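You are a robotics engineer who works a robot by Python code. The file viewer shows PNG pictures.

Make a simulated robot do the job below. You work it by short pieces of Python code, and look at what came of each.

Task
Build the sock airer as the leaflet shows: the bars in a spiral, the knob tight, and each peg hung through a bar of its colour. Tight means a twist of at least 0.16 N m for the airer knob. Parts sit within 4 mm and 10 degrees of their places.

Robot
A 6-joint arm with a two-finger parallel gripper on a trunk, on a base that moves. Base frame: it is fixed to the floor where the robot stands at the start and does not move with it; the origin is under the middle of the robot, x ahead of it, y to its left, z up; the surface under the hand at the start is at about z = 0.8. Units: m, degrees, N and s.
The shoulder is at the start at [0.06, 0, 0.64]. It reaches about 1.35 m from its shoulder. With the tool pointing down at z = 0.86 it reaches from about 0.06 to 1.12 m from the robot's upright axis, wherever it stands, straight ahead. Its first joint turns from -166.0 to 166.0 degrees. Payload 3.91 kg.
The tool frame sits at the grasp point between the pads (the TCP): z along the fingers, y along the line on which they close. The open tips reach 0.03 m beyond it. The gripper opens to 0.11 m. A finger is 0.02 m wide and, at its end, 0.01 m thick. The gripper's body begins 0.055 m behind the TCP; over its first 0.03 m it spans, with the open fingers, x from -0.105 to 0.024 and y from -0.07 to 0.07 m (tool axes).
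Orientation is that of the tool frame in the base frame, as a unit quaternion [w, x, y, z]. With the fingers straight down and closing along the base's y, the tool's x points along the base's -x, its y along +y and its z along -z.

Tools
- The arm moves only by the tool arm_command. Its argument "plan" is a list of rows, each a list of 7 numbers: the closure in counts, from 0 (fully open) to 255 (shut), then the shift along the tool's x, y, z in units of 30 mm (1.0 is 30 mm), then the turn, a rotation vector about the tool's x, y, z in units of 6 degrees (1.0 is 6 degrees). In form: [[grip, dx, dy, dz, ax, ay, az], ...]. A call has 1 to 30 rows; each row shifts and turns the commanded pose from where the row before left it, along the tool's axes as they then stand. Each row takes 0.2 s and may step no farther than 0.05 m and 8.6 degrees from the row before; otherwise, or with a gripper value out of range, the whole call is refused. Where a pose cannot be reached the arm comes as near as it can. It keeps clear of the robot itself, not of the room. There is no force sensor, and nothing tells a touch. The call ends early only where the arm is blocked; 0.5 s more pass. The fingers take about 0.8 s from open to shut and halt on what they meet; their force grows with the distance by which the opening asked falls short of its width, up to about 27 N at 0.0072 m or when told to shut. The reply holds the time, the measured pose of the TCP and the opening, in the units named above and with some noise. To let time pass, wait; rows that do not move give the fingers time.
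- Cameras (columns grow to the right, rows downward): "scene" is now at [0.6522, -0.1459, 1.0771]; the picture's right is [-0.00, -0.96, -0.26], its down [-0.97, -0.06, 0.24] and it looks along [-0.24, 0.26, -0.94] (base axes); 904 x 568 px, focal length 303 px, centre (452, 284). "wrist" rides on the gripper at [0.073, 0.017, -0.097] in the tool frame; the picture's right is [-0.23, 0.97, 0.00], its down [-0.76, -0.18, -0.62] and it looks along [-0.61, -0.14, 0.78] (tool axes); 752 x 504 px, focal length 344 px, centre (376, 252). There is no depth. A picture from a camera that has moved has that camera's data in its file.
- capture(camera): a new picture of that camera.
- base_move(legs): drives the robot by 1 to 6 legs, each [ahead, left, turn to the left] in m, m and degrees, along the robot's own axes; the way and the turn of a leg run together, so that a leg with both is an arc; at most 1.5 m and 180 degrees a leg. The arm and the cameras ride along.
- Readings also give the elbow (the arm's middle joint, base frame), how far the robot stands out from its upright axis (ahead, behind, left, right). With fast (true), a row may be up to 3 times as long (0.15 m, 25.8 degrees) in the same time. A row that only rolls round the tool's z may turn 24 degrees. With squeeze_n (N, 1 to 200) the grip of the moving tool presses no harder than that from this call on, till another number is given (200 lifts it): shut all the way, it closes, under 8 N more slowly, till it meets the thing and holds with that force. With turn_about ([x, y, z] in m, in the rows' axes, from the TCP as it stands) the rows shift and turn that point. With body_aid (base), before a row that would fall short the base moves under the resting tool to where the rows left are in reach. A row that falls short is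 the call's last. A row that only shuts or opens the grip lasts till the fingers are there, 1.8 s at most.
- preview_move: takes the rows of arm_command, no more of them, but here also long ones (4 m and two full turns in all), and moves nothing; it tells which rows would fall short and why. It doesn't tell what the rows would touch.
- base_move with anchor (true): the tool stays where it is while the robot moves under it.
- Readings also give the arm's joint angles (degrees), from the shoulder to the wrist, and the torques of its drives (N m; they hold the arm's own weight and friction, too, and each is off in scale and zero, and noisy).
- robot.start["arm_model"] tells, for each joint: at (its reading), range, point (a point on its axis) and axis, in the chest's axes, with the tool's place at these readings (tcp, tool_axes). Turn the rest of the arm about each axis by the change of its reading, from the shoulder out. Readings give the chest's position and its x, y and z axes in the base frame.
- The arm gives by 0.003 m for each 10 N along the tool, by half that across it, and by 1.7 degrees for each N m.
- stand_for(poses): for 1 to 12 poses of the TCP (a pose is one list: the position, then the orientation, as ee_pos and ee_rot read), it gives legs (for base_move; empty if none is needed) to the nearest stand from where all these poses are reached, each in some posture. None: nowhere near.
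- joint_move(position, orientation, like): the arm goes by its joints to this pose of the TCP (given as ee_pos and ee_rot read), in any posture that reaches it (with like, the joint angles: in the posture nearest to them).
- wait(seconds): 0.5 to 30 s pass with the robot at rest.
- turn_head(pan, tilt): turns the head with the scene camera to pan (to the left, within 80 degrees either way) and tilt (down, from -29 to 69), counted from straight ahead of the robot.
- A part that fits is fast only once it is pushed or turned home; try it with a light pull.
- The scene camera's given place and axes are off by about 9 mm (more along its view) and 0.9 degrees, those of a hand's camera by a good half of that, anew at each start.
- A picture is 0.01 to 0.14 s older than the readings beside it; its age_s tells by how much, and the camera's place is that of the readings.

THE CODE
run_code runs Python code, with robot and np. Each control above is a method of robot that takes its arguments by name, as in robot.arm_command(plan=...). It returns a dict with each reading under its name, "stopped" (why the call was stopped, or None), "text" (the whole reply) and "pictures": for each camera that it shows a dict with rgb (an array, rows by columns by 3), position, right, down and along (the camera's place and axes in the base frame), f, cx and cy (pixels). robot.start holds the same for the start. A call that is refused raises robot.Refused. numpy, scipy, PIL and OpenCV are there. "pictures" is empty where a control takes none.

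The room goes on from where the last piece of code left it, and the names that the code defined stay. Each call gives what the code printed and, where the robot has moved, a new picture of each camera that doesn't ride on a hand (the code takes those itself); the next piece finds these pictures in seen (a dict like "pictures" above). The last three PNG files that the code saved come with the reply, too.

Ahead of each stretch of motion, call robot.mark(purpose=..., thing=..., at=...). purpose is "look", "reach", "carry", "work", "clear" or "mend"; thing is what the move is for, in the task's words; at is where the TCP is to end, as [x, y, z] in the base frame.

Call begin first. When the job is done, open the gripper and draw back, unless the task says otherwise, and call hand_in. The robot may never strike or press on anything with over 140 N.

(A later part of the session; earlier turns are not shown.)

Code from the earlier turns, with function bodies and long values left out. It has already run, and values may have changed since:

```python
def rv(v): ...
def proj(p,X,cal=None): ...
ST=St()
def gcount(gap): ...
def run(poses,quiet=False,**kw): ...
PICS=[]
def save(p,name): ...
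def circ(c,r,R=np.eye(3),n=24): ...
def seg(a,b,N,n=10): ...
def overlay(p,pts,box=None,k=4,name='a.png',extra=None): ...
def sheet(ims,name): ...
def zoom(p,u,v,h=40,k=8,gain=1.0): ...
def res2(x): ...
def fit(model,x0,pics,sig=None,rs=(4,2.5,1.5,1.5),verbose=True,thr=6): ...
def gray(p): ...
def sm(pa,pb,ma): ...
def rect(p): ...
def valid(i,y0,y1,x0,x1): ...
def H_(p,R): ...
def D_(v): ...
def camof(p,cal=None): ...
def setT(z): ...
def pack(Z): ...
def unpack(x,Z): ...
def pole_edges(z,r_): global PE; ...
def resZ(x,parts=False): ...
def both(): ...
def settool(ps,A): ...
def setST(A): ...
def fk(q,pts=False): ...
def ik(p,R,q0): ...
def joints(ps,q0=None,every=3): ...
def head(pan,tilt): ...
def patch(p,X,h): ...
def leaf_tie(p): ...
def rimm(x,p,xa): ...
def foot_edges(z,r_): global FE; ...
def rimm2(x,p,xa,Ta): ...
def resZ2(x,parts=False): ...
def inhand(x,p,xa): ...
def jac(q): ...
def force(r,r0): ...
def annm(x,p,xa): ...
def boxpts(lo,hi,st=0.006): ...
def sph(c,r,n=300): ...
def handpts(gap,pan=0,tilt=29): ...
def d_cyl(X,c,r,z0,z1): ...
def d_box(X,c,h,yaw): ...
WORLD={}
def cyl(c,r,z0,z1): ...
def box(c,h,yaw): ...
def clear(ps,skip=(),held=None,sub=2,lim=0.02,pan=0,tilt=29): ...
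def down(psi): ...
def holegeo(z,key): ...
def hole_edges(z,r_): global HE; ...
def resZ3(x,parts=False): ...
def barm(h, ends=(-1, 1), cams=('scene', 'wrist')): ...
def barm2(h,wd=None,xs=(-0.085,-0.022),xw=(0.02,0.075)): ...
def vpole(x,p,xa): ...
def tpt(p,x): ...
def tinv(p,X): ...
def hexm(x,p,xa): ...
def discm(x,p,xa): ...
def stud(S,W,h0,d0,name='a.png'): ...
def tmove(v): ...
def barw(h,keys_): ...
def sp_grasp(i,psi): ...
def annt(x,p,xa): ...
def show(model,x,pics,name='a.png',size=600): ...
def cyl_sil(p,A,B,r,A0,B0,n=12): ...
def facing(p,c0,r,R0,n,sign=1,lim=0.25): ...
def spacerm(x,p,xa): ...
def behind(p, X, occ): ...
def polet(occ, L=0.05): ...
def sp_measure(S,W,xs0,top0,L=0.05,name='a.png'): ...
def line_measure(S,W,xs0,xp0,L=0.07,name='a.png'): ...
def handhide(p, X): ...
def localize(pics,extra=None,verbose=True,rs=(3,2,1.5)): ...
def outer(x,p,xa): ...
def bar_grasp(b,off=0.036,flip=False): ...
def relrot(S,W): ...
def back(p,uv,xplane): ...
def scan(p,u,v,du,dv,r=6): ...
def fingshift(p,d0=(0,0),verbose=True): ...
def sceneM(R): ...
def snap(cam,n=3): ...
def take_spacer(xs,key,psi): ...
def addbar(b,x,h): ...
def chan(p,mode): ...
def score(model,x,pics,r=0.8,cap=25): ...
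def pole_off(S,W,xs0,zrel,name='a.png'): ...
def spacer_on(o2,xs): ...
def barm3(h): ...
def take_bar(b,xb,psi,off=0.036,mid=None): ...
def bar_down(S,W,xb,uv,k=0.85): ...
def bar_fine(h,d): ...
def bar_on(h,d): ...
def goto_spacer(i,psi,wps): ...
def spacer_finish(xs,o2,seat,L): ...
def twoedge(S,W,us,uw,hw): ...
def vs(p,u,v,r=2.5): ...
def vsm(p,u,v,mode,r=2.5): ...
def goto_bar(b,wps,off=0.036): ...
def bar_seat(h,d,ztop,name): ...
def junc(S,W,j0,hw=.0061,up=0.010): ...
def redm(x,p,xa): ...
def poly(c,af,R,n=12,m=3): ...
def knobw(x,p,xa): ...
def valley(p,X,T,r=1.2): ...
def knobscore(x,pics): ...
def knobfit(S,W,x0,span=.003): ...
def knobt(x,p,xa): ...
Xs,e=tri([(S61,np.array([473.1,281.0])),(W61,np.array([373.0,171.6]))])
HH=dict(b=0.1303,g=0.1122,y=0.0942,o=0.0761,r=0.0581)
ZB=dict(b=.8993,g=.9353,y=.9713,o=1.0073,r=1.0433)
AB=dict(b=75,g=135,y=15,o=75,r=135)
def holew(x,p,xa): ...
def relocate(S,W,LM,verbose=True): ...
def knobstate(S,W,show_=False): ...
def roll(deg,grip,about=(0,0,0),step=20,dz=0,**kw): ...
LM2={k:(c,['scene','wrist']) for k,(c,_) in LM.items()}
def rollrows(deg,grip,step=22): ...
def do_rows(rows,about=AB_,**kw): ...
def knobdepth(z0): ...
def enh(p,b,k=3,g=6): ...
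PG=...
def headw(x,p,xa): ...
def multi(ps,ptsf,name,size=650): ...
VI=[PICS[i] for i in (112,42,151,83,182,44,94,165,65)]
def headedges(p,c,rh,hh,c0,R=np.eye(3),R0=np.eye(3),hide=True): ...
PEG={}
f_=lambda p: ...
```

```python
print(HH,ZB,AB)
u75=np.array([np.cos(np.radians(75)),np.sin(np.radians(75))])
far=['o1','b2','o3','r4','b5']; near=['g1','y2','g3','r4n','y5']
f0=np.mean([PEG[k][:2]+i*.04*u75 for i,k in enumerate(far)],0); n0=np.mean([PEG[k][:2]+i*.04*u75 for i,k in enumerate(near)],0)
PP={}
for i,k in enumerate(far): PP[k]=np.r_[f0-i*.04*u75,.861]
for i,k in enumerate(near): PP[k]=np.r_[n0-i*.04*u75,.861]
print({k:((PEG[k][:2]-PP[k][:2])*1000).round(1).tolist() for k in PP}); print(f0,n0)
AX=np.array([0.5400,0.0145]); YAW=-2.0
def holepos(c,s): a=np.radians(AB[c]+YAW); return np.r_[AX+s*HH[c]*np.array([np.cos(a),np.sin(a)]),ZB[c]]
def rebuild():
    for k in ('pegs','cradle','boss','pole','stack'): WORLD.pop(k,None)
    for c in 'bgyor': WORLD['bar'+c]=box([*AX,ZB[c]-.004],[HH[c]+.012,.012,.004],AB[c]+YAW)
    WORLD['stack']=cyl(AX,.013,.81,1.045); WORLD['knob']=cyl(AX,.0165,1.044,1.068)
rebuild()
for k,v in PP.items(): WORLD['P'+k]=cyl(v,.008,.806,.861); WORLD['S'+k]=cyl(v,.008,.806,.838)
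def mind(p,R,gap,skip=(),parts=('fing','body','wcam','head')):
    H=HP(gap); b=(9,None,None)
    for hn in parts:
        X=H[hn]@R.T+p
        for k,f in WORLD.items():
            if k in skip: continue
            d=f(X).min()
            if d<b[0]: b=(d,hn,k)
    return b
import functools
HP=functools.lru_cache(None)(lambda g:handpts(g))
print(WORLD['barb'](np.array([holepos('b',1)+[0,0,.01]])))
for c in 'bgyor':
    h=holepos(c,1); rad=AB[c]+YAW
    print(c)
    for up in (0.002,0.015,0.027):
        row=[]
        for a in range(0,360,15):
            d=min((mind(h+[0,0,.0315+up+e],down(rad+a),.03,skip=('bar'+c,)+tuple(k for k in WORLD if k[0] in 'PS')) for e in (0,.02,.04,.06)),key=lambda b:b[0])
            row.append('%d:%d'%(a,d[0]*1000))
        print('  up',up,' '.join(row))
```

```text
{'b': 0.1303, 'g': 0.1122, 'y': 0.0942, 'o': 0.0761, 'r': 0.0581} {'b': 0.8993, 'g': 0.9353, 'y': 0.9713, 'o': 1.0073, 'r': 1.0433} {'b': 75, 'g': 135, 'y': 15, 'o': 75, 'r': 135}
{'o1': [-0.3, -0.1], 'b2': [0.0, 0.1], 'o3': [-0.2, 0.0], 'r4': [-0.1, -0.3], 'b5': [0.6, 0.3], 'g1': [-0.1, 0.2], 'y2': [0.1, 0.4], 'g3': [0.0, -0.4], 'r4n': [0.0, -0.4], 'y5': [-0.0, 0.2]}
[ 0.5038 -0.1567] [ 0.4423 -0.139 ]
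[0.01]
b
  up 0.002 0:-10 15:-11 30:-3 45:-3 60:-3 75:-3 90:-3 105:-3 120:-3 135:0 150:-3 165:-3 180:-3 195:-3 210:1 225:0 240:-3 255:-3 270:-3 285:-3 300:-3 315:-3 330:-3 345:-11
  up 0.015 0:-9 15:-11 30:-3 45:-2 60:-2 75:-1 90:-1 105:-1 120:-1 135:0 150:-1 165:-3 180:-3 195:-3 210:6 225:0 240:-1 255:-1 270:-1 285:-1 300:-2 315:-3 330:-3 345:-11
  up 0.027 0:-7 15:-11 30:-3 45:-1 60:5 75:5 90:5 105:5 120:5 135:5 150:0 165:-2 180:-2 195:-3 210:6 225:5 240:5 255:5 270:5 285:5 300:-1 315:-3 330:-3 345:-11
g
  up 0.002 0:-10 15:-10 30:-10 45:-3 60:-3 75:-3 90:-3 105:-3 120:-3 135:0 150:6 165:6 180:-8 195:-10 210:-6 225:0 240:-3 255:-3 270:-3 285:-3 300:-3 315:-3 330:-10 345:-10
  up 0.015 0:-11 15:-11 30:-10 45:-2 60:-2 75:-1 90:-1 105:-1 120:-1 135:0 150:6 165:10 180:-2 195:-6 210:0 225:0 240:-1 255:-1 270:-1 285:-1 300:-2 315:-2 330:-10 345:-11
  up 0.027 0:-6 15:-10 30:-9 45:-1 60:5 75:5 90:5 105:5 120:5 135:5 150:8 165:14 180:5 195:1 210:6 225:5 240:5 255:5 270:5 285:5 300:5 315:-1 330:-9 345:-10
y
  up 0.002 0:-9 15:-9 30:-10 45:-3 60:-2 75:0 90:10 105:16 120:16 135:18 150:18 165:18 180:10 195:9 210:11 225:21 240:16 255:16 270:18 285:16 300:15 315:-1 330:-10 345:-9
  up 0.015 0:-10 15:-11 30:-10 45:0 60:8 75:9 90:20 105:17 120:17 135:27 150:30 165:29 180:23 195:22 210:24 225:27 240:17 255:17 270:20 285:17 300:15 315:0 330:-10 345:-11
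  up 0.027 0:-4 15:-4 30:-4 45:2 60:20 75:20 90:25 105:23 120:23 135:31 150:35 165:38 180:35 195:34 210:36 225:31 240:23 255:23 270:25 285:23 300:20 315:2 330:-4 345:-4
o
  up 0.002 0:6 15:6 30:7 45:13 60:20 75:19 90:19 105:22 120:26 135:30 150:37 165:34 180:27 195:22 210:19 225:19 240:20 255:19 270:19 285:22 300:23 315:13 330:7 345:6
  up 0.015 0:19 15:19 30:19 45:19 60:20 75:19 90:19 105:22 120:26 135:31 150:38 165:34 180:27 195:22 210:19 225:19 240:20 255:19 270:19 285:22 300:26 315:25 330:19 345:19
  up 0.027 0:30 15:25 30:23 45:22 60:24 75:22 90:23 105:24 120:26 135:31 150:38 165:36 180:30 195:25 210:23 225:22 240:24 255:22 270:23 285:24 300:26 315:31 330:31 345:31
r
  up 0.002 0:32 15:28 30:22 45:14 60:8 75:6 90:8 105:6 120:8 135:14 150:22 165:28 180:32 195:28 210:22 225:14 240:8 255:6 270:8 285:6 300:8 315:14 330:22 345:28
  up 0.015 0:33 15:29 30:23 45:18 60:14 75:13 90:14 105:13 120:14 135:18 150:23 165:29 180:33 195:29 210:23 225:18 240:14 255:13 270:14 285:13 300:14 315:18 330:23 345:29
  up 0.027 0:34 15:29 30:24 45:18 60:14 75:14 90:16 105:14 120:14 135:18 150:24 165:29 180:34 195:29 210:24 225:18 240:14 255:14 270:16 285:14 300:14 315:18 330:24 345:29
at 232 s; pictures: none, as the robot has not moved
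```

```python
def RL(psi,lean): return down(psi)@rv(np.array([0,lean,0.]))
print(RL(0,20).round(2))
def tcp_for(top,R,dep=0.0085):
    # finger tips' centre is dep below the head's top, on the peg's axis
    return np.asarray(top)-[0,0,dep]-R@np.array([0,0,.03])
for lean in (15,22):
  print('LEAN',lean)
  for c in 'bgyor':
    h=holepos(c,1); rad=AB[c]+YAW; row=[]
    for a in range(0,360,15):
        R=RL(rad+a,lean)
        d=min((mind(tcp_for(h+[0,0,.014+e],R),R,.028,skip=('bar'+c,)+tuple(k for k in WORLD if k[0] in 'PS')) for e in (0,.02,.04,.06)),key=lambda b:b[0])
        row.append('%d:%d'%(a,d[0]*1000))
    print(' ',c,' '.join(row))
  for k in ('o1','g1','b2','y2','g3','b5'):
    row=[]
    for a in range(0,360,15):
        R=RL(a,lean)
        d=min((mind(tcp_for(PP[k]+[0,0,e],R),R,.028 if e<.03 else .016,skip=('P'+k,'S'+k)) for e in (0,.02,.04,.06)),key=lambda b:b[0])
        row.append('%d:%d'%(a,d[0]*1000))
    print(' ',k,' '.join(row))
```

```text
[[ 0.94  0.    0.34]
 [ 0.   -1.    0.  ]
 [ 0.34  0.   -0.94]]
LEAN 15
  b 0:-10 15:-11 30:-3 45:-3 60:-3 75:-3 90:-3 105:1 120:11 135:19 150:25 165:20 180:18 195:17 210:17 225:17 240:11 255:1 270:-3 285:-3 300:-3 315:-3 330:-3 345:-11
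  g 0:-11 15:-10 30:-10 45:-3 60:-3 75:-3 90:-3 105:1 120:11 135:19 150:25 165:20 180:18 195:17 210:17 225:17 240:11 255:1 270:-3 285:-3 300:-3 315:-3 330:-10 345:-10
  y 0:-10 15:-10 30:-11 45:-2 60:-2 75:-2 90:9 105:11 120:18 135:24 150:29 165:39 180:38 195:35 210:35 225:37 240:35 255:23 270:19 285:10 300:7 315:-3 330:-11 345:-10
  o 0:-3 15:-2 30:0 45:8 60:9 75:21 90:23 105:27 120:30 135:36 150:41 165:38 180:33 195:27 210:23 225:21 240:21 255:17 270:16 285:17 300:17 315:9 330:0 345:-2
  r 0:26 15:22 30:16 45:9 60:5 75:7 90:9 105:9 120:13 135:18 150:24 165:29 180:33 195:29 210:24 225:18 240:13 255:9 270:9 285:7 300:5 315:9 330:16 345:22
  o1 0:0 15:2 30:6 45:12 60:17 75:13 90:6 105:6 120:7 135:4 150:5 165:0 180:0 195:-2 210:-2 225:-3 240:-4 255:-3 270:-3 285:-3 300:-3 315:-1 330:-2 345:0
  g1 0:5 15:4 30:7 45:13 60:16 75:13 90:17 105:13 120:7 135:4 150:5 165:7 180:5 195:-3 210:-3 225:-3 240:-3 255:-3 270:-2 285:-2 300:6 315:6 330:5 345:7
  b2 0:5 15:4 30:7 45:13 60:17 75:21 90:17 105:13 120:7 135:4 150:5 165:7 180:5 195:4 210:7 225:3 240:-3 255:-3 270:-3 285:-3 300:3 315:4 330:5 345:7
  y2 0:5 15:4 30:7 45:13 60:17 75:21 90:17 105:13 120:7 135:4 150:5 165:7 180:5 195:-3 210:-3 225:-3 240:-3 255:-3 270:1 285:-2 300:7 315:4 330:5 345:7
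  g3 0:5 15:4 30:7 45:13 60:17 75:21 90:17 105:13 120:7 135:4 150:5 165:7 180:5 195:4 210:0 225:6 240:7 255:3 270:15 285:13 300:7 315:4 330:5 345:7
  b5 0:5 15:6 30:10 45:17 60:21 75:25 90:21 105:17 120:10 135:6 150:5 165:7 180:5 195:4 210:7 225:13 240:17 255:21 270:17 285:13 300:7 315:4 330:5 345:7
LEAN 22
  b 0:-11 15:-11 30:-3 45:-3 60:-3 75:-3 90:1 105:10 120:15 135:22 150:30 165:27 180:24 195:23 210:22 225:22 240:15 255:10 270:1 285:-3 300:-3 315:-3 330:-3 345:-11
  g 0:-11 15:-10 30:-10 45:-3 60:-3 75:-3 90:1 105:10 120:15 135:22 150:30 165:27 180:24 195:23 210:22 225:22 240:15 255:10 270:1 285:-3 300:-3 315:-3 330:-10 345:-10
  y 0:-10 15:-10 30:-11 45:-5 60:-3 75:-3 90:3 105:8 120:18 135:26 150:35 165:45 180:49 195:45 210:40 225:37 240:37 255:30 270:17 285:5 300:1 315:-5 330:-11 345:-10
  o 0:-5 15:-4 30:-3 45:-3 60:3 75:22 90:24 105:28 120:32 135:36 150:41 165:38 180:33 195:29 210:24 225:22 240:21 255:16 270:13 285:13 300:13 315:8 330:0 345:-4
  r 0:22 15:18 30:13 45:6 60:4 75:7 90:9 105:11 120:15 135:19 150:24 165:30 180:34 195:30 210:24 225:19 240:15 255:11 270:9 285:7 300:4 315:6 330:13 345:18
  o1 0:0 15:3 30:6 45:10 60:14 75:19 90:14 105:10 120:6 135:3 150:5 165:0 180:0 195:-2 210:-3 225:-3 240:-8 255:-11 270:-10 285:-3 300:-3 315:-3 330:-3 345:0
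  g1 0:5 15:3 30:6 45:10 60:14 75:19 90:14 105:10 120:6 135:3 150:5 165:6 180:5 195:-3 210:-3 225:-5 240:-6 255:-7 270:-3 285:-3 300:6 315:6 330:5 345:7
  b2 0:5 15:3 30:6 45:10 60:14 75:19 90:14 105:10 120:6 135:3 150:5 165:7 180:5 195:3 210:-2 225:-2 240:-3 255:-3 270:-3 285:-3 300:2 315:3 330:5 345:7
  y2 0:5 15:3 30:6 45:10 60:14 75:19 90:14 105:10 120:6 135:3 150:5 165:7 180:5 195:-2 210:-3 225:-3 240:-3 255:-3 270:-3 285:-2 300:6 315:3 330:5 345:7
  g3 0:5 15:3 30:6 45:10 60:14 75:19 90:14 105:10 120:6 135:3 150:5 165:7 180:5 195:3 210:-3 225:-2 240:-2 255:-2 270:14 285:10 300:6 315:3 330:5 345:7
  b5 0:5 15:6 30:11 45:17 60:21 75:25 90:21 105:17 120:11 135:6 150:5 165:7 180:5 195:3 210:6 225:10 240:14 255:19 270:14 285:10 300:6 315:3 330:5 345:7
at 232 s; pictures: none, as the robot has not moved
```

```python
robot.mark(purpose='clear',thing='airer knob',at=[0.54,0.014,1.12])
r=do_rows([[gcount(0.046),0,0,0,0,0,0]])
S,W=both(); x=relocate(S,W,LM2)
sheet([zoom(PICS[181],485,350,90,4,1.5),zoom(S,485,350,90,4,1.5)],'b.png'); save(W,'w.png')
```

```text
t 232.6 pos [0.5409 0.015  1.0794] err mm [0.9 1.2 0.4] err deg [-0.23 -0.03  0.29] gap 0.0461 stop None
   q [-1.9, -11.2, 0.0, 100.3, -0.3, 90.7, 166.6] tau [-0.26, -5.24, 0.32, -13.98, 0.14, 0.04, 0.16]
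  x [0.00055, 0.00045, 3e-05, -2.12988, 0.00613] 
  sd [2e-05, 2e-05, 3e-05, 0.01884, 1e-05] 
  n,mad [(60, 0.12), (81, 0.36)]
at 233 s; pictures: scene, b.png, w.png
```

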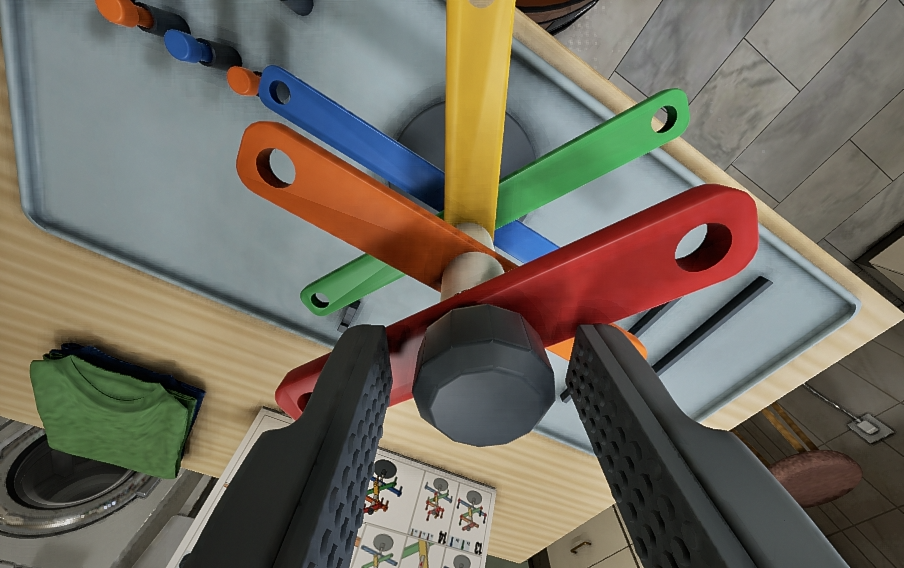

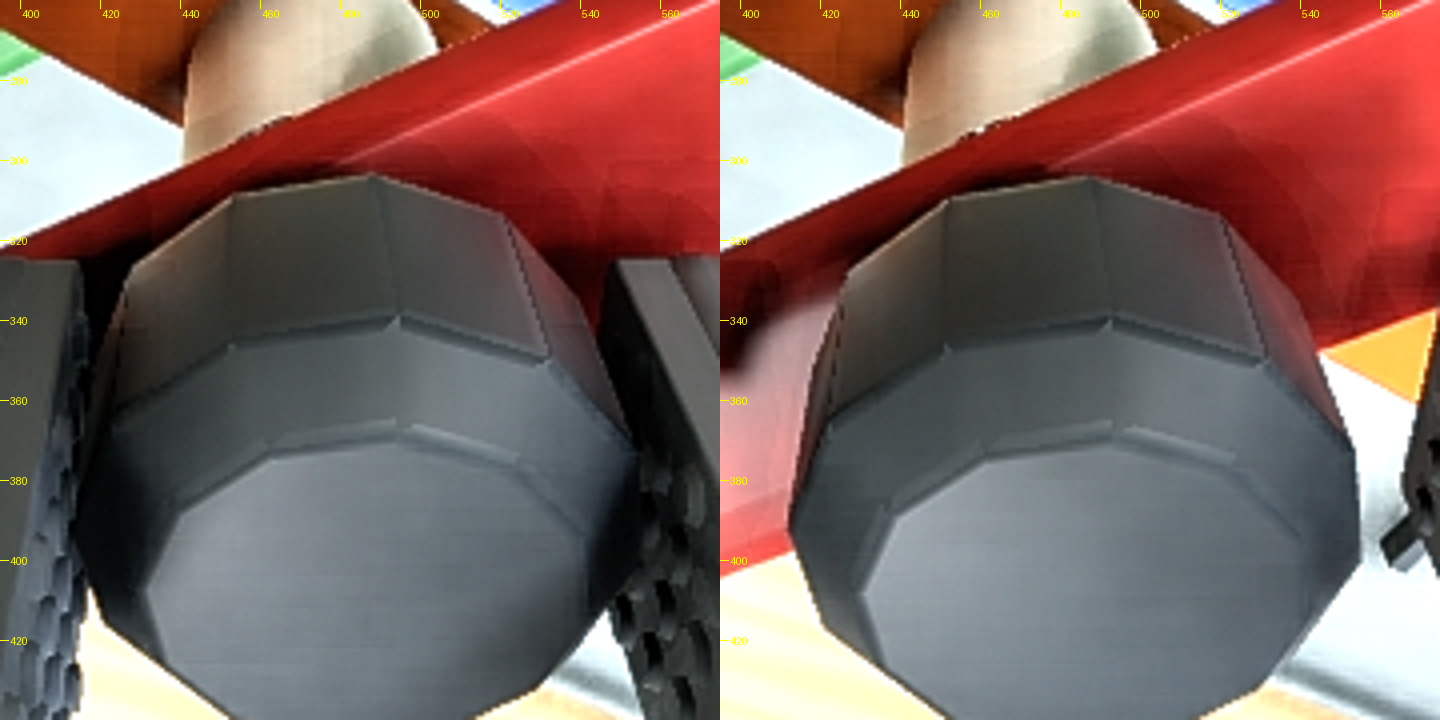

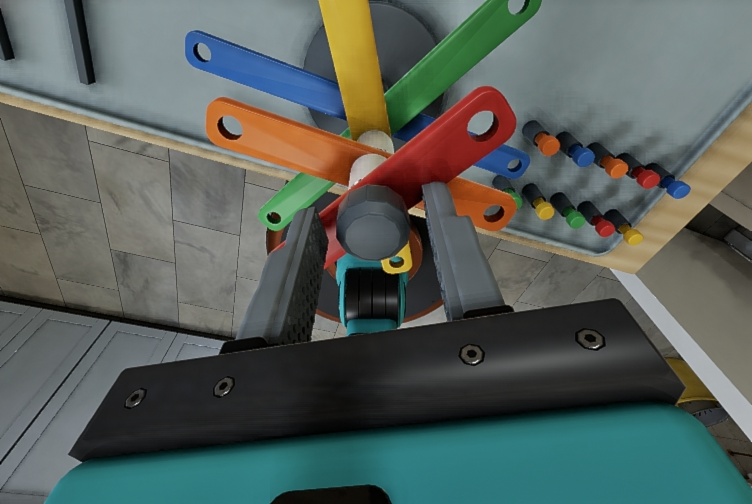

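```python
from scipy.interpolate import BSpline
LEAN=20.
AX=Xs[:2]+[.0002,.0001]; YAW=-2.1; rebuild()
def curkey(near=None):
    # heading and lean of the commanded pose
    y=ST.R[:,1]; psi=np.degrees(np.arctan2(y[1],y[0]))+90; psi%=360
    if near is not None: psi+=360*np.round((near-psi)/360)
    lean=np.degrees(np.arcsin(ST.R[2,0])); return np.r_[ST.p,psi,lean,ST.g]
def flow(keys,v=0.045,w=8.0,acc=(.3,.65),dec=(.7,.42,.18),start=None):
    K=np.array([curkey(PSI) if start is None else start]+[np.r_[k[0],k[1],k[2],k[3]] for k in keys]); n=len(K); d=min(2,n-1)
    t=np.r_[np.zeros(d),np.linspace(0,1,n-d+1),np.ones(d)]; Q=BSpline(t,K,d)(np.linspace(0,1,800))
    D=np.diff(Q,axis=0); c=np.maximum(np.linalg.norm(D[:,:3],axis=1)/v,np.hypot(D[:,3],D[:,4])/w)+1e-9; s=np.r_[0,np.cumsum(c)]; L=s[-1]
    acc,dec=list(acc),list(dec)
    while sum(acc)+sum(dec)>L+.75 and len(acc)+len(dec)>1:
        if acc and (not dec or acc[-1]>=dec[0]): acc.pop()
        else: dec.pop(0)
    sp=np.array(acc+[1.]*int(max(0,np.ceil(L-sum(acc)-sum(dec))))+dec); ts=np.cumsum(sp)/sp.sum()*L
    out=[]
    for u in ts:
        q=np.array([np.interp(u,s,Q[:,j]) for j in range(6)]); out.append((q[:3],RL(q[3],q[4]),float(np.clip(q[5],0,255))))
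    return out
PSI=15.
print(curkey(PSI))
GO=gcount(0.030); Z=np.array([0,0,1.])
R75=RL(75,LEAN); g=tcp_for(PP['b2'],R75); print(g)
g0=ST.g
ps=flow([(ST.p+.035*Z,15,0,g0),(ST.p+.075*Z,20,0,g0),(np.r_[g[:2],1.13],65,LEAN*.8,GO),(g+.10*Z,75,LEAN,GO),(g+.028*Z,75,LEAN,GO)])
clear(ps); Q=joints(ps); print(np.array([p[0] for p in ps]).round(3))
```

```text
[  0.54     0.0138   1.079   15.       0.     148.5572]
[ 0.4908 -0.2053  0.8807]
clear 15 rows {('fing', 'barr'): (0.0121, 0), ('fing', 'knob'): (0.0056, 0), ('fing', 'stack'): (0.0139, 0), ('fing', 'Pb2'): (0.0188, 14)}
min [ -2. -13.   0.  93.  -0.  79.  66.] max [ 34.  -8.   0. 117.  19.  97. 167.] end [ 34.  -8.   0. 117.  19.  79.  66.] maxstep [ 6.  1.  0.  4.  3.  4. 13.]
[[ 0.54   0.014  1.092]
 [ 0.54   0.014  1.12 ]
 [ 0.536 -0.003  1.145]
 [ 0.529 -0.035  1.146]
 [ 0.521 -0.069  1.145]
 [ 0.514 -0.104  1.141]
 [ 0.506 -0.138  1.134]
 [ 0.499 -0.17   1.12 ]
 [ 0.493 -0.197  1.093]
 [ 0.491 -0.205  1.051]
 [ 0.491 -0.205  1.008]
 [ 0.491 -0.205  0.965]
 [ 0.491 -0.205  0.935]
 [ 0.491 -0.205  0.916]
 [ 0.491 -0.205  0.909]]
at 233 s; pictures: none, as the robot has not moved
```

```python
robot.mark(purpose='reach',thing='blue peg',at=g.round(4).tolist())
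r=run(ps); PSI=75.
S,W=both(); save(W,'w.png')
x=fit(headw,np.r_[PP['b2'],.008,.01],[S,W],sig=[.004,.004,.003,.0005,.0005],rs=(10,6,3,1.5,1.5),thr=5); show(headw,x,[S,W])
print('head top in tool',tinv(S,x[:3]).round(4),'want',(R75.T@(PP['b2']-ST.p)).round(4))
```

```text
t 236.1 pos [ 0.4892 -0.2059  0.9077] err mm [-1.6 -0.6 -1. ] err deg [-0.05 -0.08  0.05] gap 0.0303 stop None
   q [33.6, -8.5, 0.0, 117.0, 19.2, 78.6, 66.4] tau [-0.62, -7.04, 0.73, -12.67, 0.45, -0.19, 0.2]
  x [0.49306, -0.1982, 0.86031, 0.00817, 0.01002] 
  sd [0.00054, 0.00259, 0.00258, 0.00032, 0.0005] 
  n,mad [(11, 0.1), (0, None)]
Traceback (most recent call last):
  File "code129", line 4, in <module>
    x=fit(headw,np.r_[PP['b2'],.008,.01],[S,W],sig=[.004,.004,.003,.0005,.0005],rs=(10,6,3,1.5,1.5),thr=5); show(headw,x,[S,W])
                                                                                                            ~~~~^^^^^^^^^^^^^^^
  File "code50", line 11, in show
    uv=np.concatenate([proj(p,e[0]) for e in model(x,p,x)]); H,W=p['rgb'].shape[:2]
ValueError: need at least one array to concatenate
at 236 s; pictures: scene, w.png
```

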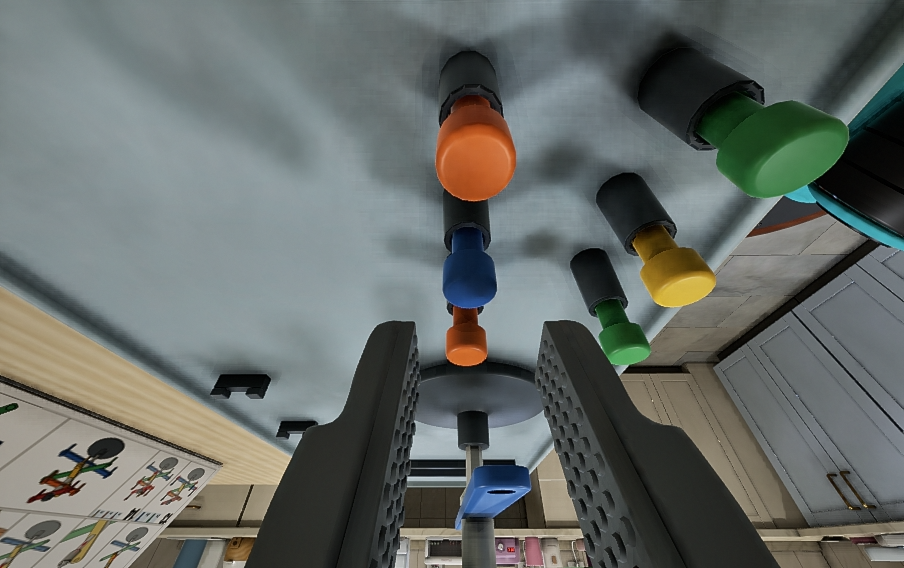

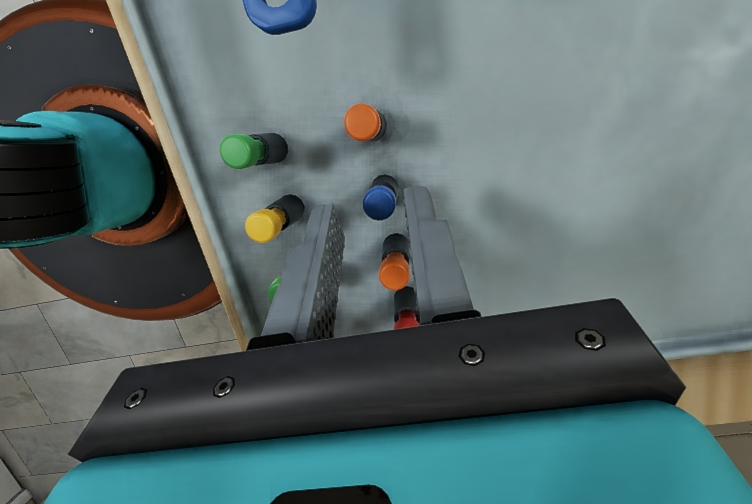

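```python
def headn(x,p,xa): return headedges(p,x[:3],x[3],x[4],xa[:3],hide=False)
x=fit(headn,np.r_[PP['b2'],.008,.01],[S,W],sig=[.004,.004,.003,.0005,.0005],rs=(8,5,3,1.5,1.5),thr=5); show(headn,x,[S,W])
print('head top in tool',tinv(S,x[:3]).round(4),'want',(R75.T@(PP['b2']-ST.p)).round(4))
for k in ('o1','o3','g1','y2','g3'):
    pics=[S,W] if k!='g3' else [S]
    y=fit(headn,np.r_[PP[k]+x[:3]-PP['b2'],.008,.01],pics,sig=[.002,.002,.001,.0005,.0005],rs=(5,3,1.5,1.5),thr=5,verbose=False); print(k,((y[:3]-PP[k])*1000).round(1),y[3:].round(4))
```

```text
x [0.49357, -0.19606, 0.85953, 0.00829, 0.01162] 
  sd [4e-05, 7e-05, 9e-05, 4e-05, 0.00018] 
  n,mad [(30, 0.21), (31, 0.16)]
head top in tool [-0.0065  0.0016  0.0489] want [-0.0067  0.      0.0483]
o1 [ 0.  -0.7 -0.8] [0.0084 0.0113]
o3 [ 0.  -1.1 -1.2] [0.0083 0.0131]
g1 [-1.4 -1.7 -1.2] [0.0084 0.0111]
y2 [-1.4 -1.8 -1.4] [0.0084 0.0112]
g3 [-1.  -2.2 -1.2] [0.0083 0.0114]
at 236 s; pictures: a.png
```

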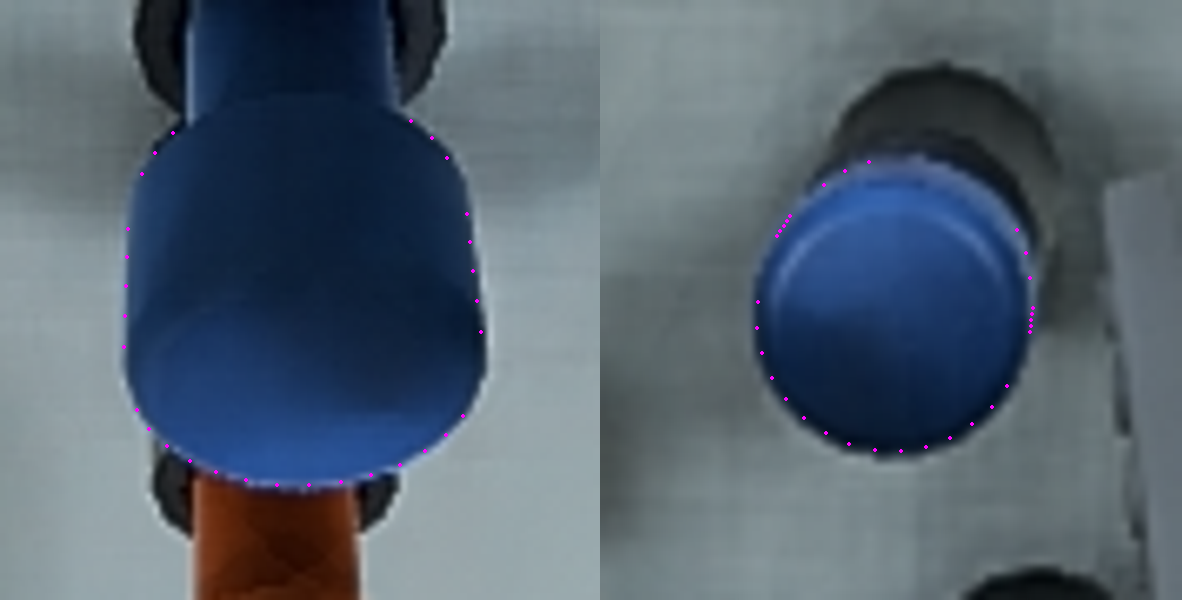

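```python
for k in PP: PP[k]=PP[k]+[0,-.0007,-.001]
top=ST.p+ST.R@tinv(S,x[:3]); g=tcp_for(top,R75,.009); print(top,g,g-ST.p)
ps=flow([(np.r_[g[:2],ST.p[2]-.008],75,LEAN,GO),(g+.008*Z,75,LEAN,GO),(g,75,LEAN,GO)],v=.012,acc=(.7,),dec=(.5,))
ps.append((g,R75,255.)); clear(ps,skip=('Pb2','Sb2'))
r0=ST.last; r=run(ps); force(r,r0)
S,W=both(); save(W,'w.png')
x1=fit(headn,np.r_[tpt(S,R75.T@(top-g)),.0085,.012],[S,W],sig=[.002,.002,.002,.0002,.0002],rs=(5,3,1.5,1.5),thr=5); show(headn,x1,[S,W]); print(tinv(S,x1[:3]),R75.T@(top-g))
```

```text
[ 0.4951 -0.1954  0.8605] [ 0.4924 -0.2053  0.8797] [ 0.0017 -0.     -0.029 ]
clear 5 rows {('fing', 'Po3'): (0.0163, 4)}
t 237.7 pos [ 0.4917 -0.2065  0.8801] err mm [-0.7 -1.2  0.4] err deg [-0.03  0.11 -0.08] gap 0.0154 stop None
   q [33.5, -7.6, 0.0, 119.2, 19.5, 75.8, 65.5] tau [-0.5, -6.82, 0.74, -12.23, 0.4, 0.04, 0.11]
   push N [-0.9  0.5 -0.3] dtau [ 0.12  0.22  0.44 -0.05  0.23 -0.09]
  x [0.49342, -0.19658, 0.8606, 0.00769, 0.01201] 
  sd [9e-05, 0.0001, 8e-05, 7e-05, 0.0002] 
  n,mad [(12, 0.35), (18, 0.3)]
[ 0.0028 -0.0009  0.0218] [0.0031 0.     0.0215]
at 238 s; pictures: scene, w.png, a.png
```

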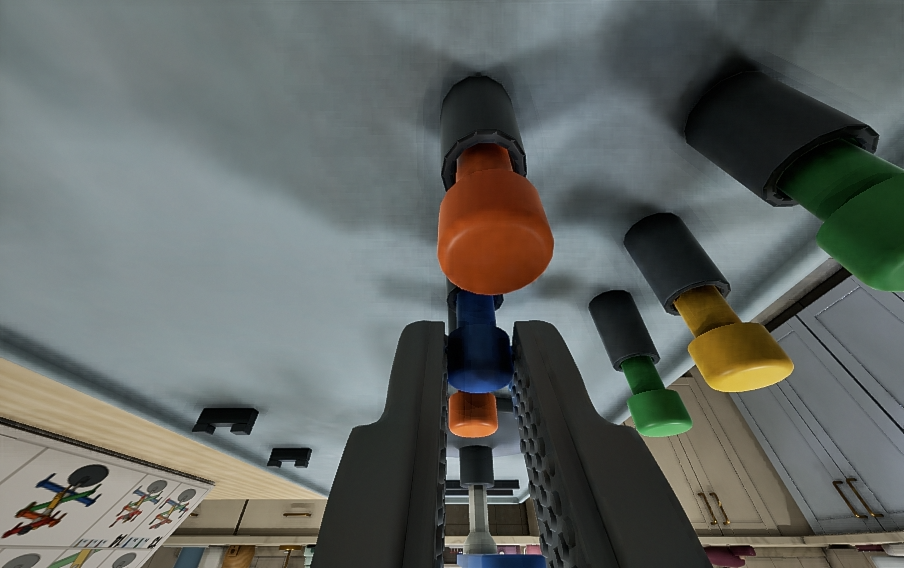

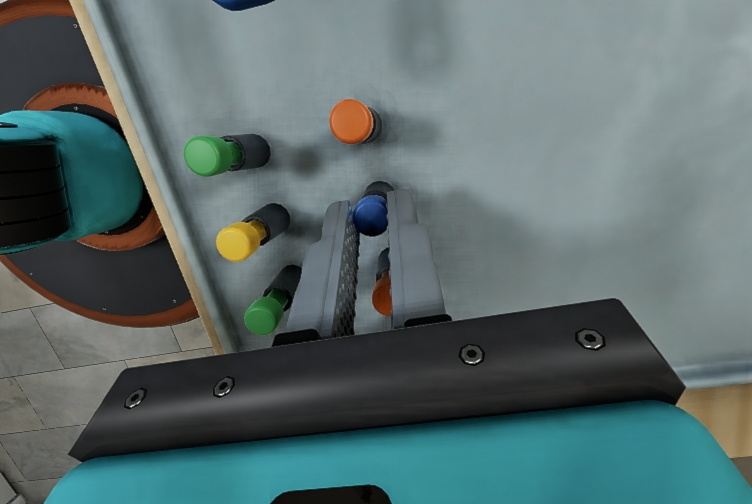

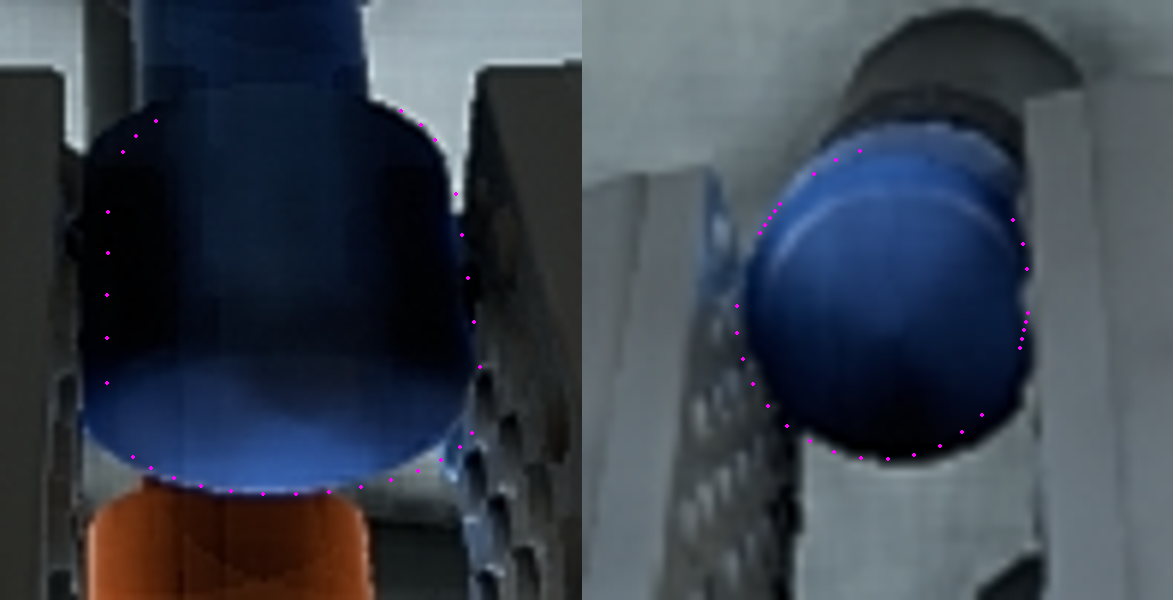

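```python
PL=0.054
def pegpts(R=R75):
    top=R.T@(-tcp_for(np.zeros(3),R,.009)); ax=R.T@(-Z)
    return np.vstack([circ(top+ax*s,.0085 if s<.013 else .0055,rv(np.array([0,-LEAN,0.])),8)[0] for s in np.linspace(0,PL,10)])
HELD=(pegpts(),.016)
WORLD.pop('Pb2')
h=holepos('b',-1); hov=tcp_for(h+(PL+.014)*Z,R75,.009); print(h,hov)
ps=flow([(ST.p+.04*Z,75,LEAN,255),(np.r_[ST.p[:2],hov[2]+.012],75,LEAN,255),(hov+.014*Z,75,LEAN,255),(hov,75,LEAN,255)],v=.03)
clear(ps,held=HELD,skip=('Sb2',)); Q=joints(ps); print(np.array([p[0] for p in ps]).round(3))
robot.mark(purpose='carry',thing='blue peg',at=tcp_for(h+.015*Z,R75,.009).round(4).tolist())
r=run(ps); S,W=both(); save(W,'w.png')
uv=proj(S,h); a=zoom(S,uv[0],uv[1]+30,80,5,1.3); uv=proj(W,h); b=zoom(W,uv[0],uv[1],50,8,1.3); sheet([a,b],'a.png')
```

```text
[ 0.5018 -0.1098  0.8993] [ 0.4991 -0.1197  0.9865]
clear 10 rows {('fing', 'Po3'): (0.0187, 0), ('held', 'tray'): (0.0046, 0), ('held', 'barb'): (0.014, 9)}
min [ 24. -13.   0. 110.  19.  76.  66.] max [ 34.  -7.   0. 119.  20.  87.  78.] end [ 24. -13.   0. 113.  20.  84.  78.] maxstep [3. 1. 0. 2. 0. 3. 3.]
[[ 0.492 -0.205  0.888]
 [ 0.492 -0.205  0.905]
 [ 0.492 -0.205  0.932]
 [ 0.492 -0.205  0.959]
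 [ 0.493 -0.198  0.985]
 [ 0.495 -0.176  0.998]
 [ 0.497 -0.149  0.999]
 [ 0.498 -0.131  0.997]
 [ 0.499 -0.121  0.991]
 [ 0.499 -0.12   0.986]]
t 240.3 pos [ 0.4973 -0.1195  0.9867] err mm [-1.8  0.2  0.2] err deg [-0.01  0.26 -0.05] gap 0.0154 stop None
   q [24.0, -13.1, 0.0, 112.8, 19.8, 84.0, 78.3] tau [-1.06, -4.06, 0.42, -13.54, 0.42, -0.04, 0.22]
at 240 s; pictures: scene, w.png, a.png
```

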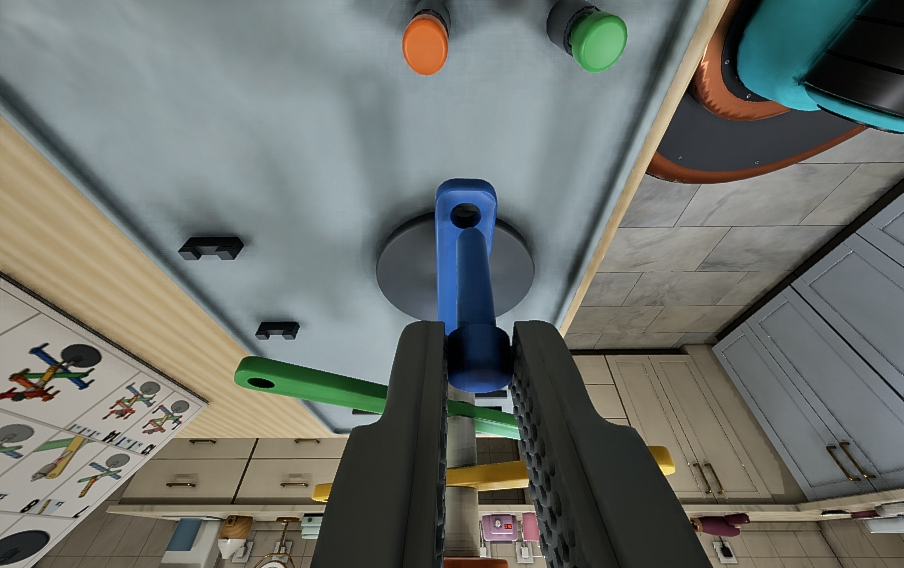

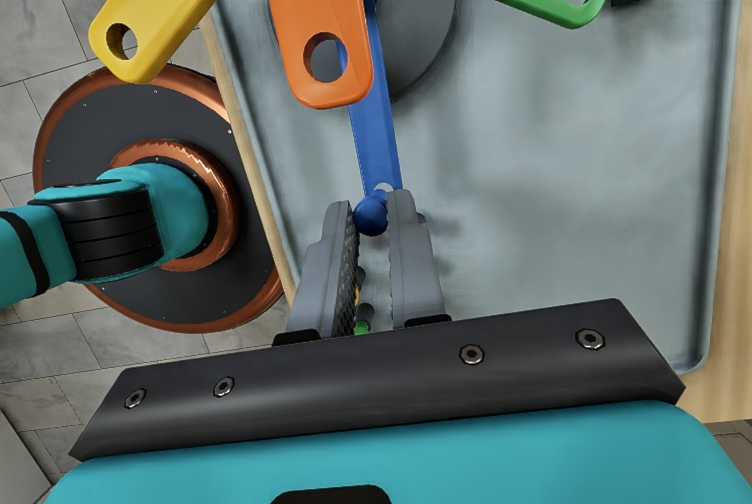

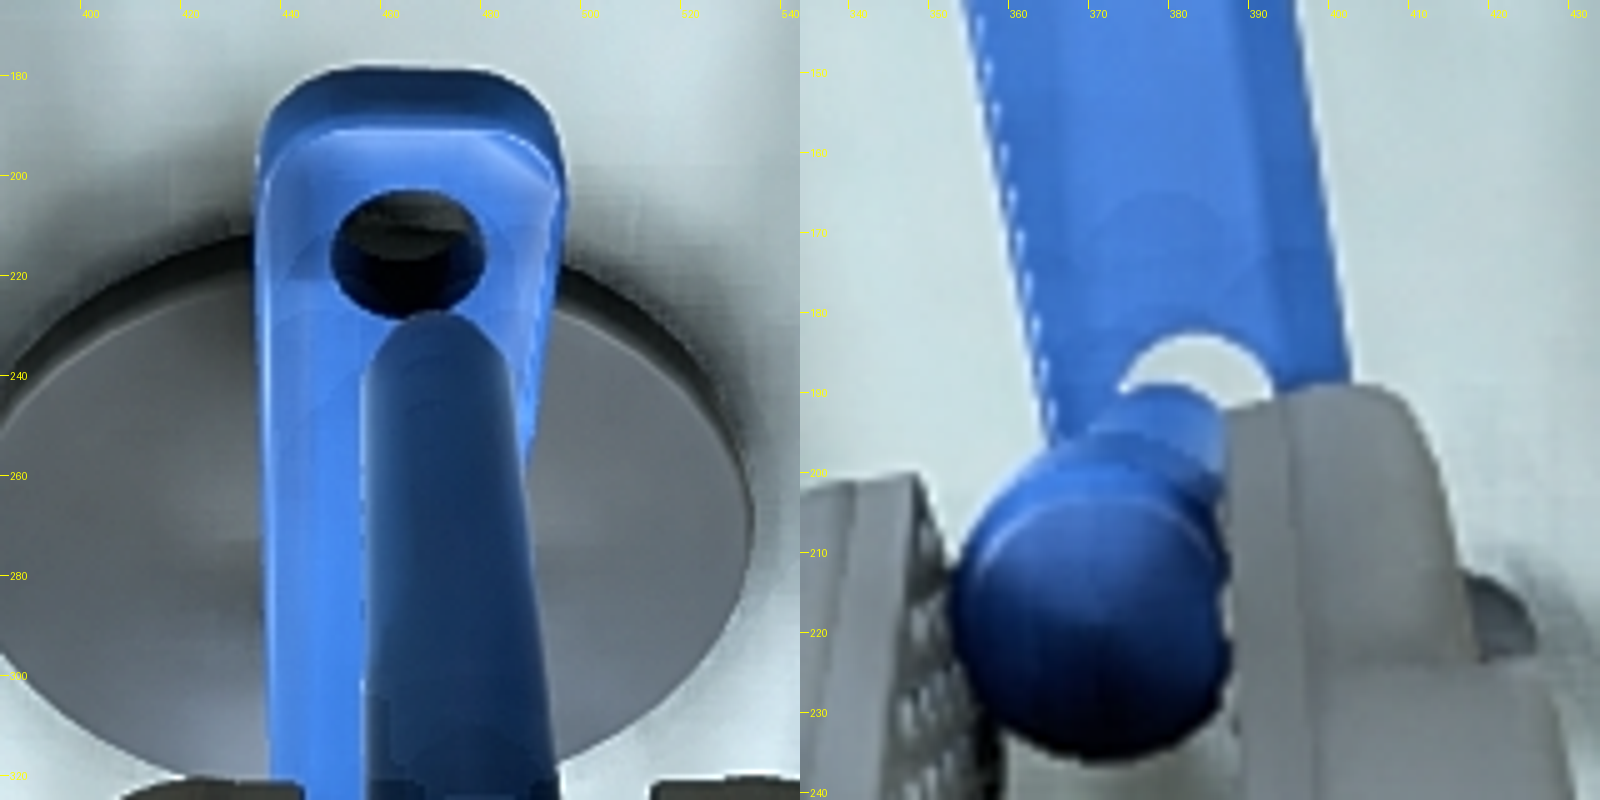

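```python
def pegR(x): return rv(np.array([0,-LEAN,0.]))@rv(np.array([x[3],x[4],0.]))@np.diag([1,-1,-1.])   # z: from the tip to the head, tool axes
def fingerhide(p,X):
    A=p['tool']; Y=(X-A[:3,3])@A[:3,:3]; C=p['M'][:3,3]; b=np.zeros(len(X),bool); gp=p['gap']
    for z in np.linspace(-0.02,0.031,27):
        t=(z-C[2])/(Y[:,2]-C[2]); Q=C+(Y-C)*t[:,None]; ok=(t>0)&(t<1)
        b|=ok&(np.abs(Q[:,0])<0.012)&(np.abs(Q[:,1])>gp/2-.0012)&(np.abs(Q[:,1])<gp/2+0.02)
    return b
def pegt(x,p,xa):
    # x: head top (tool), tilts, L, rs, chamfer length, tip radius
    A=p['tool']; R=A[:3,:3]@pegR(x); R0=A[:3,:3]@pegR(xa); c=tpt(p,x[:3]); c0=tpt(p,xa[:3]); ax=R[:,2]; ax0=R0[:,2]; L,rs,ch,rt=x[5:9]; out=[]
    def arc(s,r,s0,r0,sign,lim,n=40,hi=None,mode='max'):
        k=facing(p,c0-ax0*s0,r0,R0,n,sign,lim)&~fingerhide(p,circ(c0-ax0*s0,r0,R0,n)[0]); X,T,N=circ(c-ax*s,r,R,n)
        if k.sum()>2: out.append((X[k],T[k],N[k],0,mode))
    arc(.0005,.008,.0005,.008,-1,.55)
    if p['cam']=='scene':
        for X,T,N in cyl_sil(p,c-ax*.022,c-ax*(L-ch-.001),rs,c0,c0-ax0*.05,16): out.append((X,T,N,0,'max'))
        arc(L,rt,xa[5],xa[8],1,.6,32)
        for (X,T,N),(X2,_,_) in zip(cyl_sil(p,c-ax*(L-ch),c-ax*L,rs,c0,c0-ax0*.05,2),[0,0] and [(0,0,0)]*2): pass
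        v=camof(p)[0]-(c0-ax0*xa[5]); v-=ax0*(v@ax0); v/=np.linalg.norm(v); s=np.cross(ax0,v)
        for sg in (1,-1):
            N=v*.62+sg*s*.785; a=c-ax*(L-ch)+rs*N; b=c-ax*L+rt*N; out.append((*seg(a+(b-a)*.15,a+(b-a)*.85,N,4),0,'max'))
    else:
        arc(L-ch,rs,xa[5]-xa[7],xa[6],1,.45,32)
    return out
top0=R75.T@(-tcp_for(np.zeros(3),R75,.009))
xp=fit(pegt,np.r_[top0,0,0,.054,.005,.004,.003],[S,W],sig=[.001,.001,.001,2,3,.003,.0005,.002,.001],rs=(3,2.5,1.5,1.5),thr=3)
show(pegt,xp,[S,W],'a.png',800)
def holem(xp):
    def m(x,p,xa):
        A=p['tool']; X0=circ(xa[:3],.006,n=36)[0]; k=~fingerhide(p,X0)
        R=A[:3,:3]@pegR(xp); c=tpt(p,xp[:3]); C=camof(p)[0]
        D=X0-C; D/=np.linalg.norm(D,axis=1,keepdims=True)
        for s in np.arange(0,xp[5]-.002,.002):
            q=c-R[:,2]*s-C; k&=np.linalg.norm(q-D*(D@q)[:,None],axis=1)>(.0095 if s<.013 else .0058)
        X,T,N=circ(x[:3],x[3],n=36)
        return [(X[k],T[k],N[k],1,'sat')] if k.sum()>2 else []
    return m
xh=fit(holem(xp),np.r_[h,.006],[S,W],sig=[.003,.003,.002,.0003],rs=(6,3,1.5,1.5),thr=4); show(holem(xp),xh,[S,W],'b.png')
tip=tpt(S,xp[:3]-pegR(xp)[:,2]*xp[5]); print('tip',tip,'hole',xh,'d mm',((xh[:3]-tip)*1000).round(2),'axis',S['tool'][:3,:3]@pegR(xp)[:,2])
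```

```text
x [0.00282, 1e-05, 0.02185, -0.14975, 0.11437, 0.05583, 0.00507, 0.00366, 0.00352] 
  sd [7e-05, 0.0001, 5e-05, 0.13266, 0.1469, 0.00034, 2e-05, 0.00031, 0.00021] 
  n,mad [(61, 0.1), (12, 0.14)]
  x [0.50132, -0.10984, 0.8998, 0.00602] 
  sd [4e-05, 7e-05, 0.00011, 2e-05] 
  n,mad [(31, 0.07), (11, 0.12)]
tip [ 0.4998 -0.1097  0.9113] hole [ 0.5013 -0.1098  0.8998  0.006 ] d mm [  1.56  -0.17 -11.49] axis [ 0.0016 -0.0011  1.    ]
at 240 s; pictures: a.png, b.png
```

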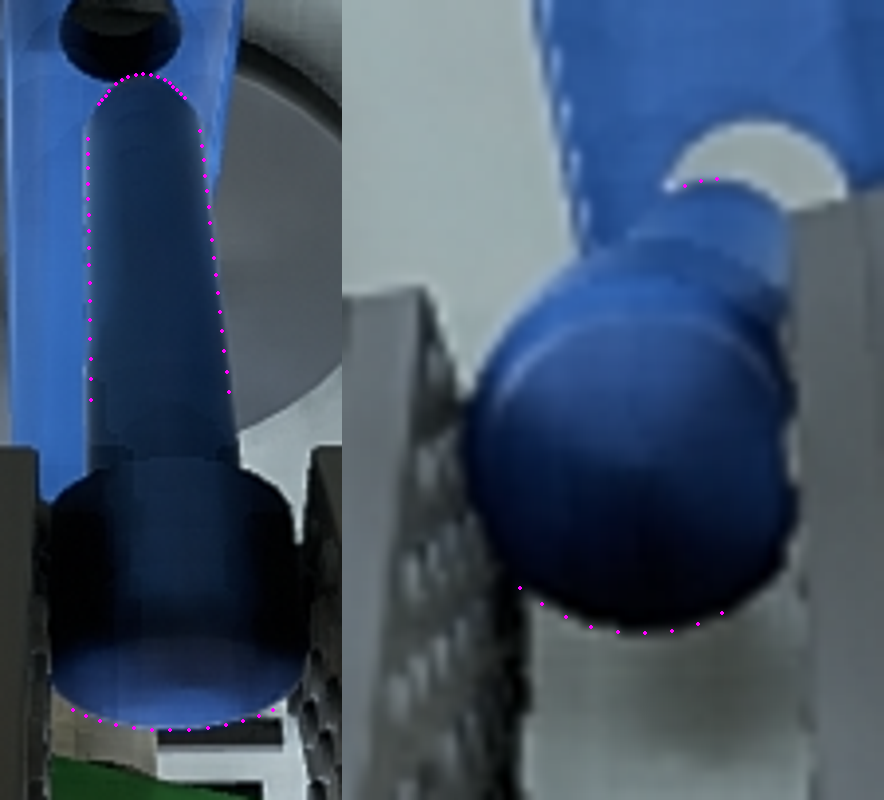

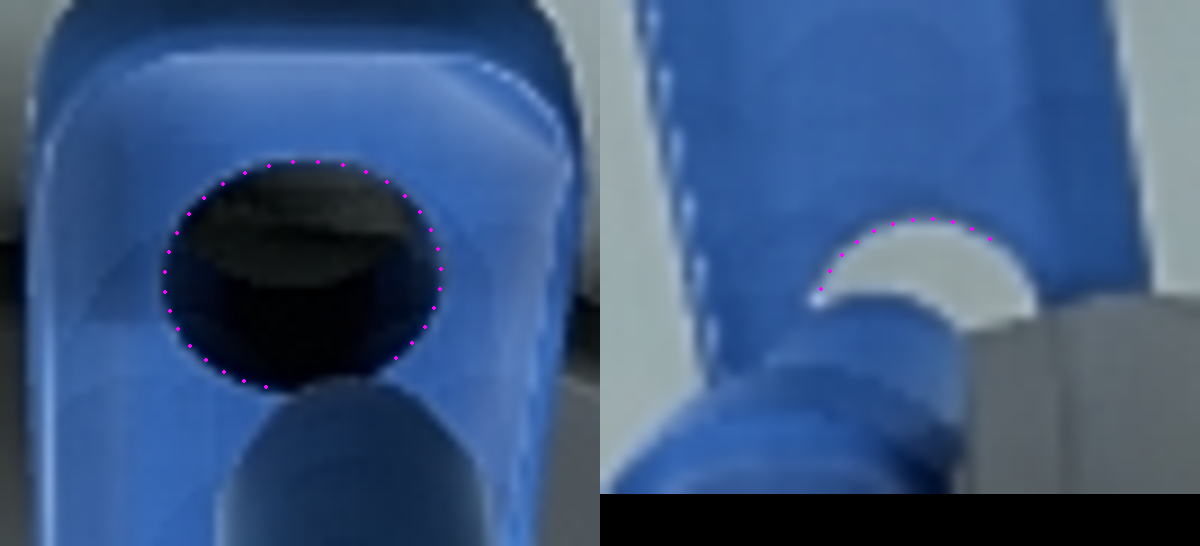

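```python
GEO=xp[5:9].copy()
def insert(d,left=.0028):
    # d: hole minus tip, world
    psi=PSI; p=ST.p+[d[0],d[1],0]; e=p+(d[2]-(GEO[0]-.012)+left)*Z
    zs=[.3*d[2],.8*d[2],d[2]-.006,d[2]-.016,d[2]-.029]; out=[(p+z*Z,ST.R.copy(),255.) for z in zs]+[(e+.003*Z,ST.R.copy(),255.),(e,ST.R.copy(),255.)]
    return out
ps=insert(xh[:3]-tip); clear(ps,lim=.025); r0=ST.last; r=run(ps); force(r,r0)
S,W=both(); save(W,'w.png'); uv=proj(S,h); zoom(S,uv[0],uv[1],80,6,1.5).save('a.png')
```

```text
clear 7 rows {('fing', 'barb'): (0.0031, 6), ('wcam', 'baro'): (0.023, 6)}
t 242.2 pos [ 0.4993 -0.1209  0.9341] err mm [-1.4 -1.   0.1] err deg [-0.1   0.2  -0.07] gap 0.0154 stop None
   q [24.0, -12.2, 0.0, 117.6, 20.1, 78.6, 76.4] tau [-0.99, -3.86, -0.64, -13.6, 0.44, -0.18, 0.09]
   push N [ 0.6 -0.2 -0.2] dtau [ 0.07  0.2  -0.06  0.02 -0.14 -0.13]
at 242 s; pictures: scene, w.png, a.png
```

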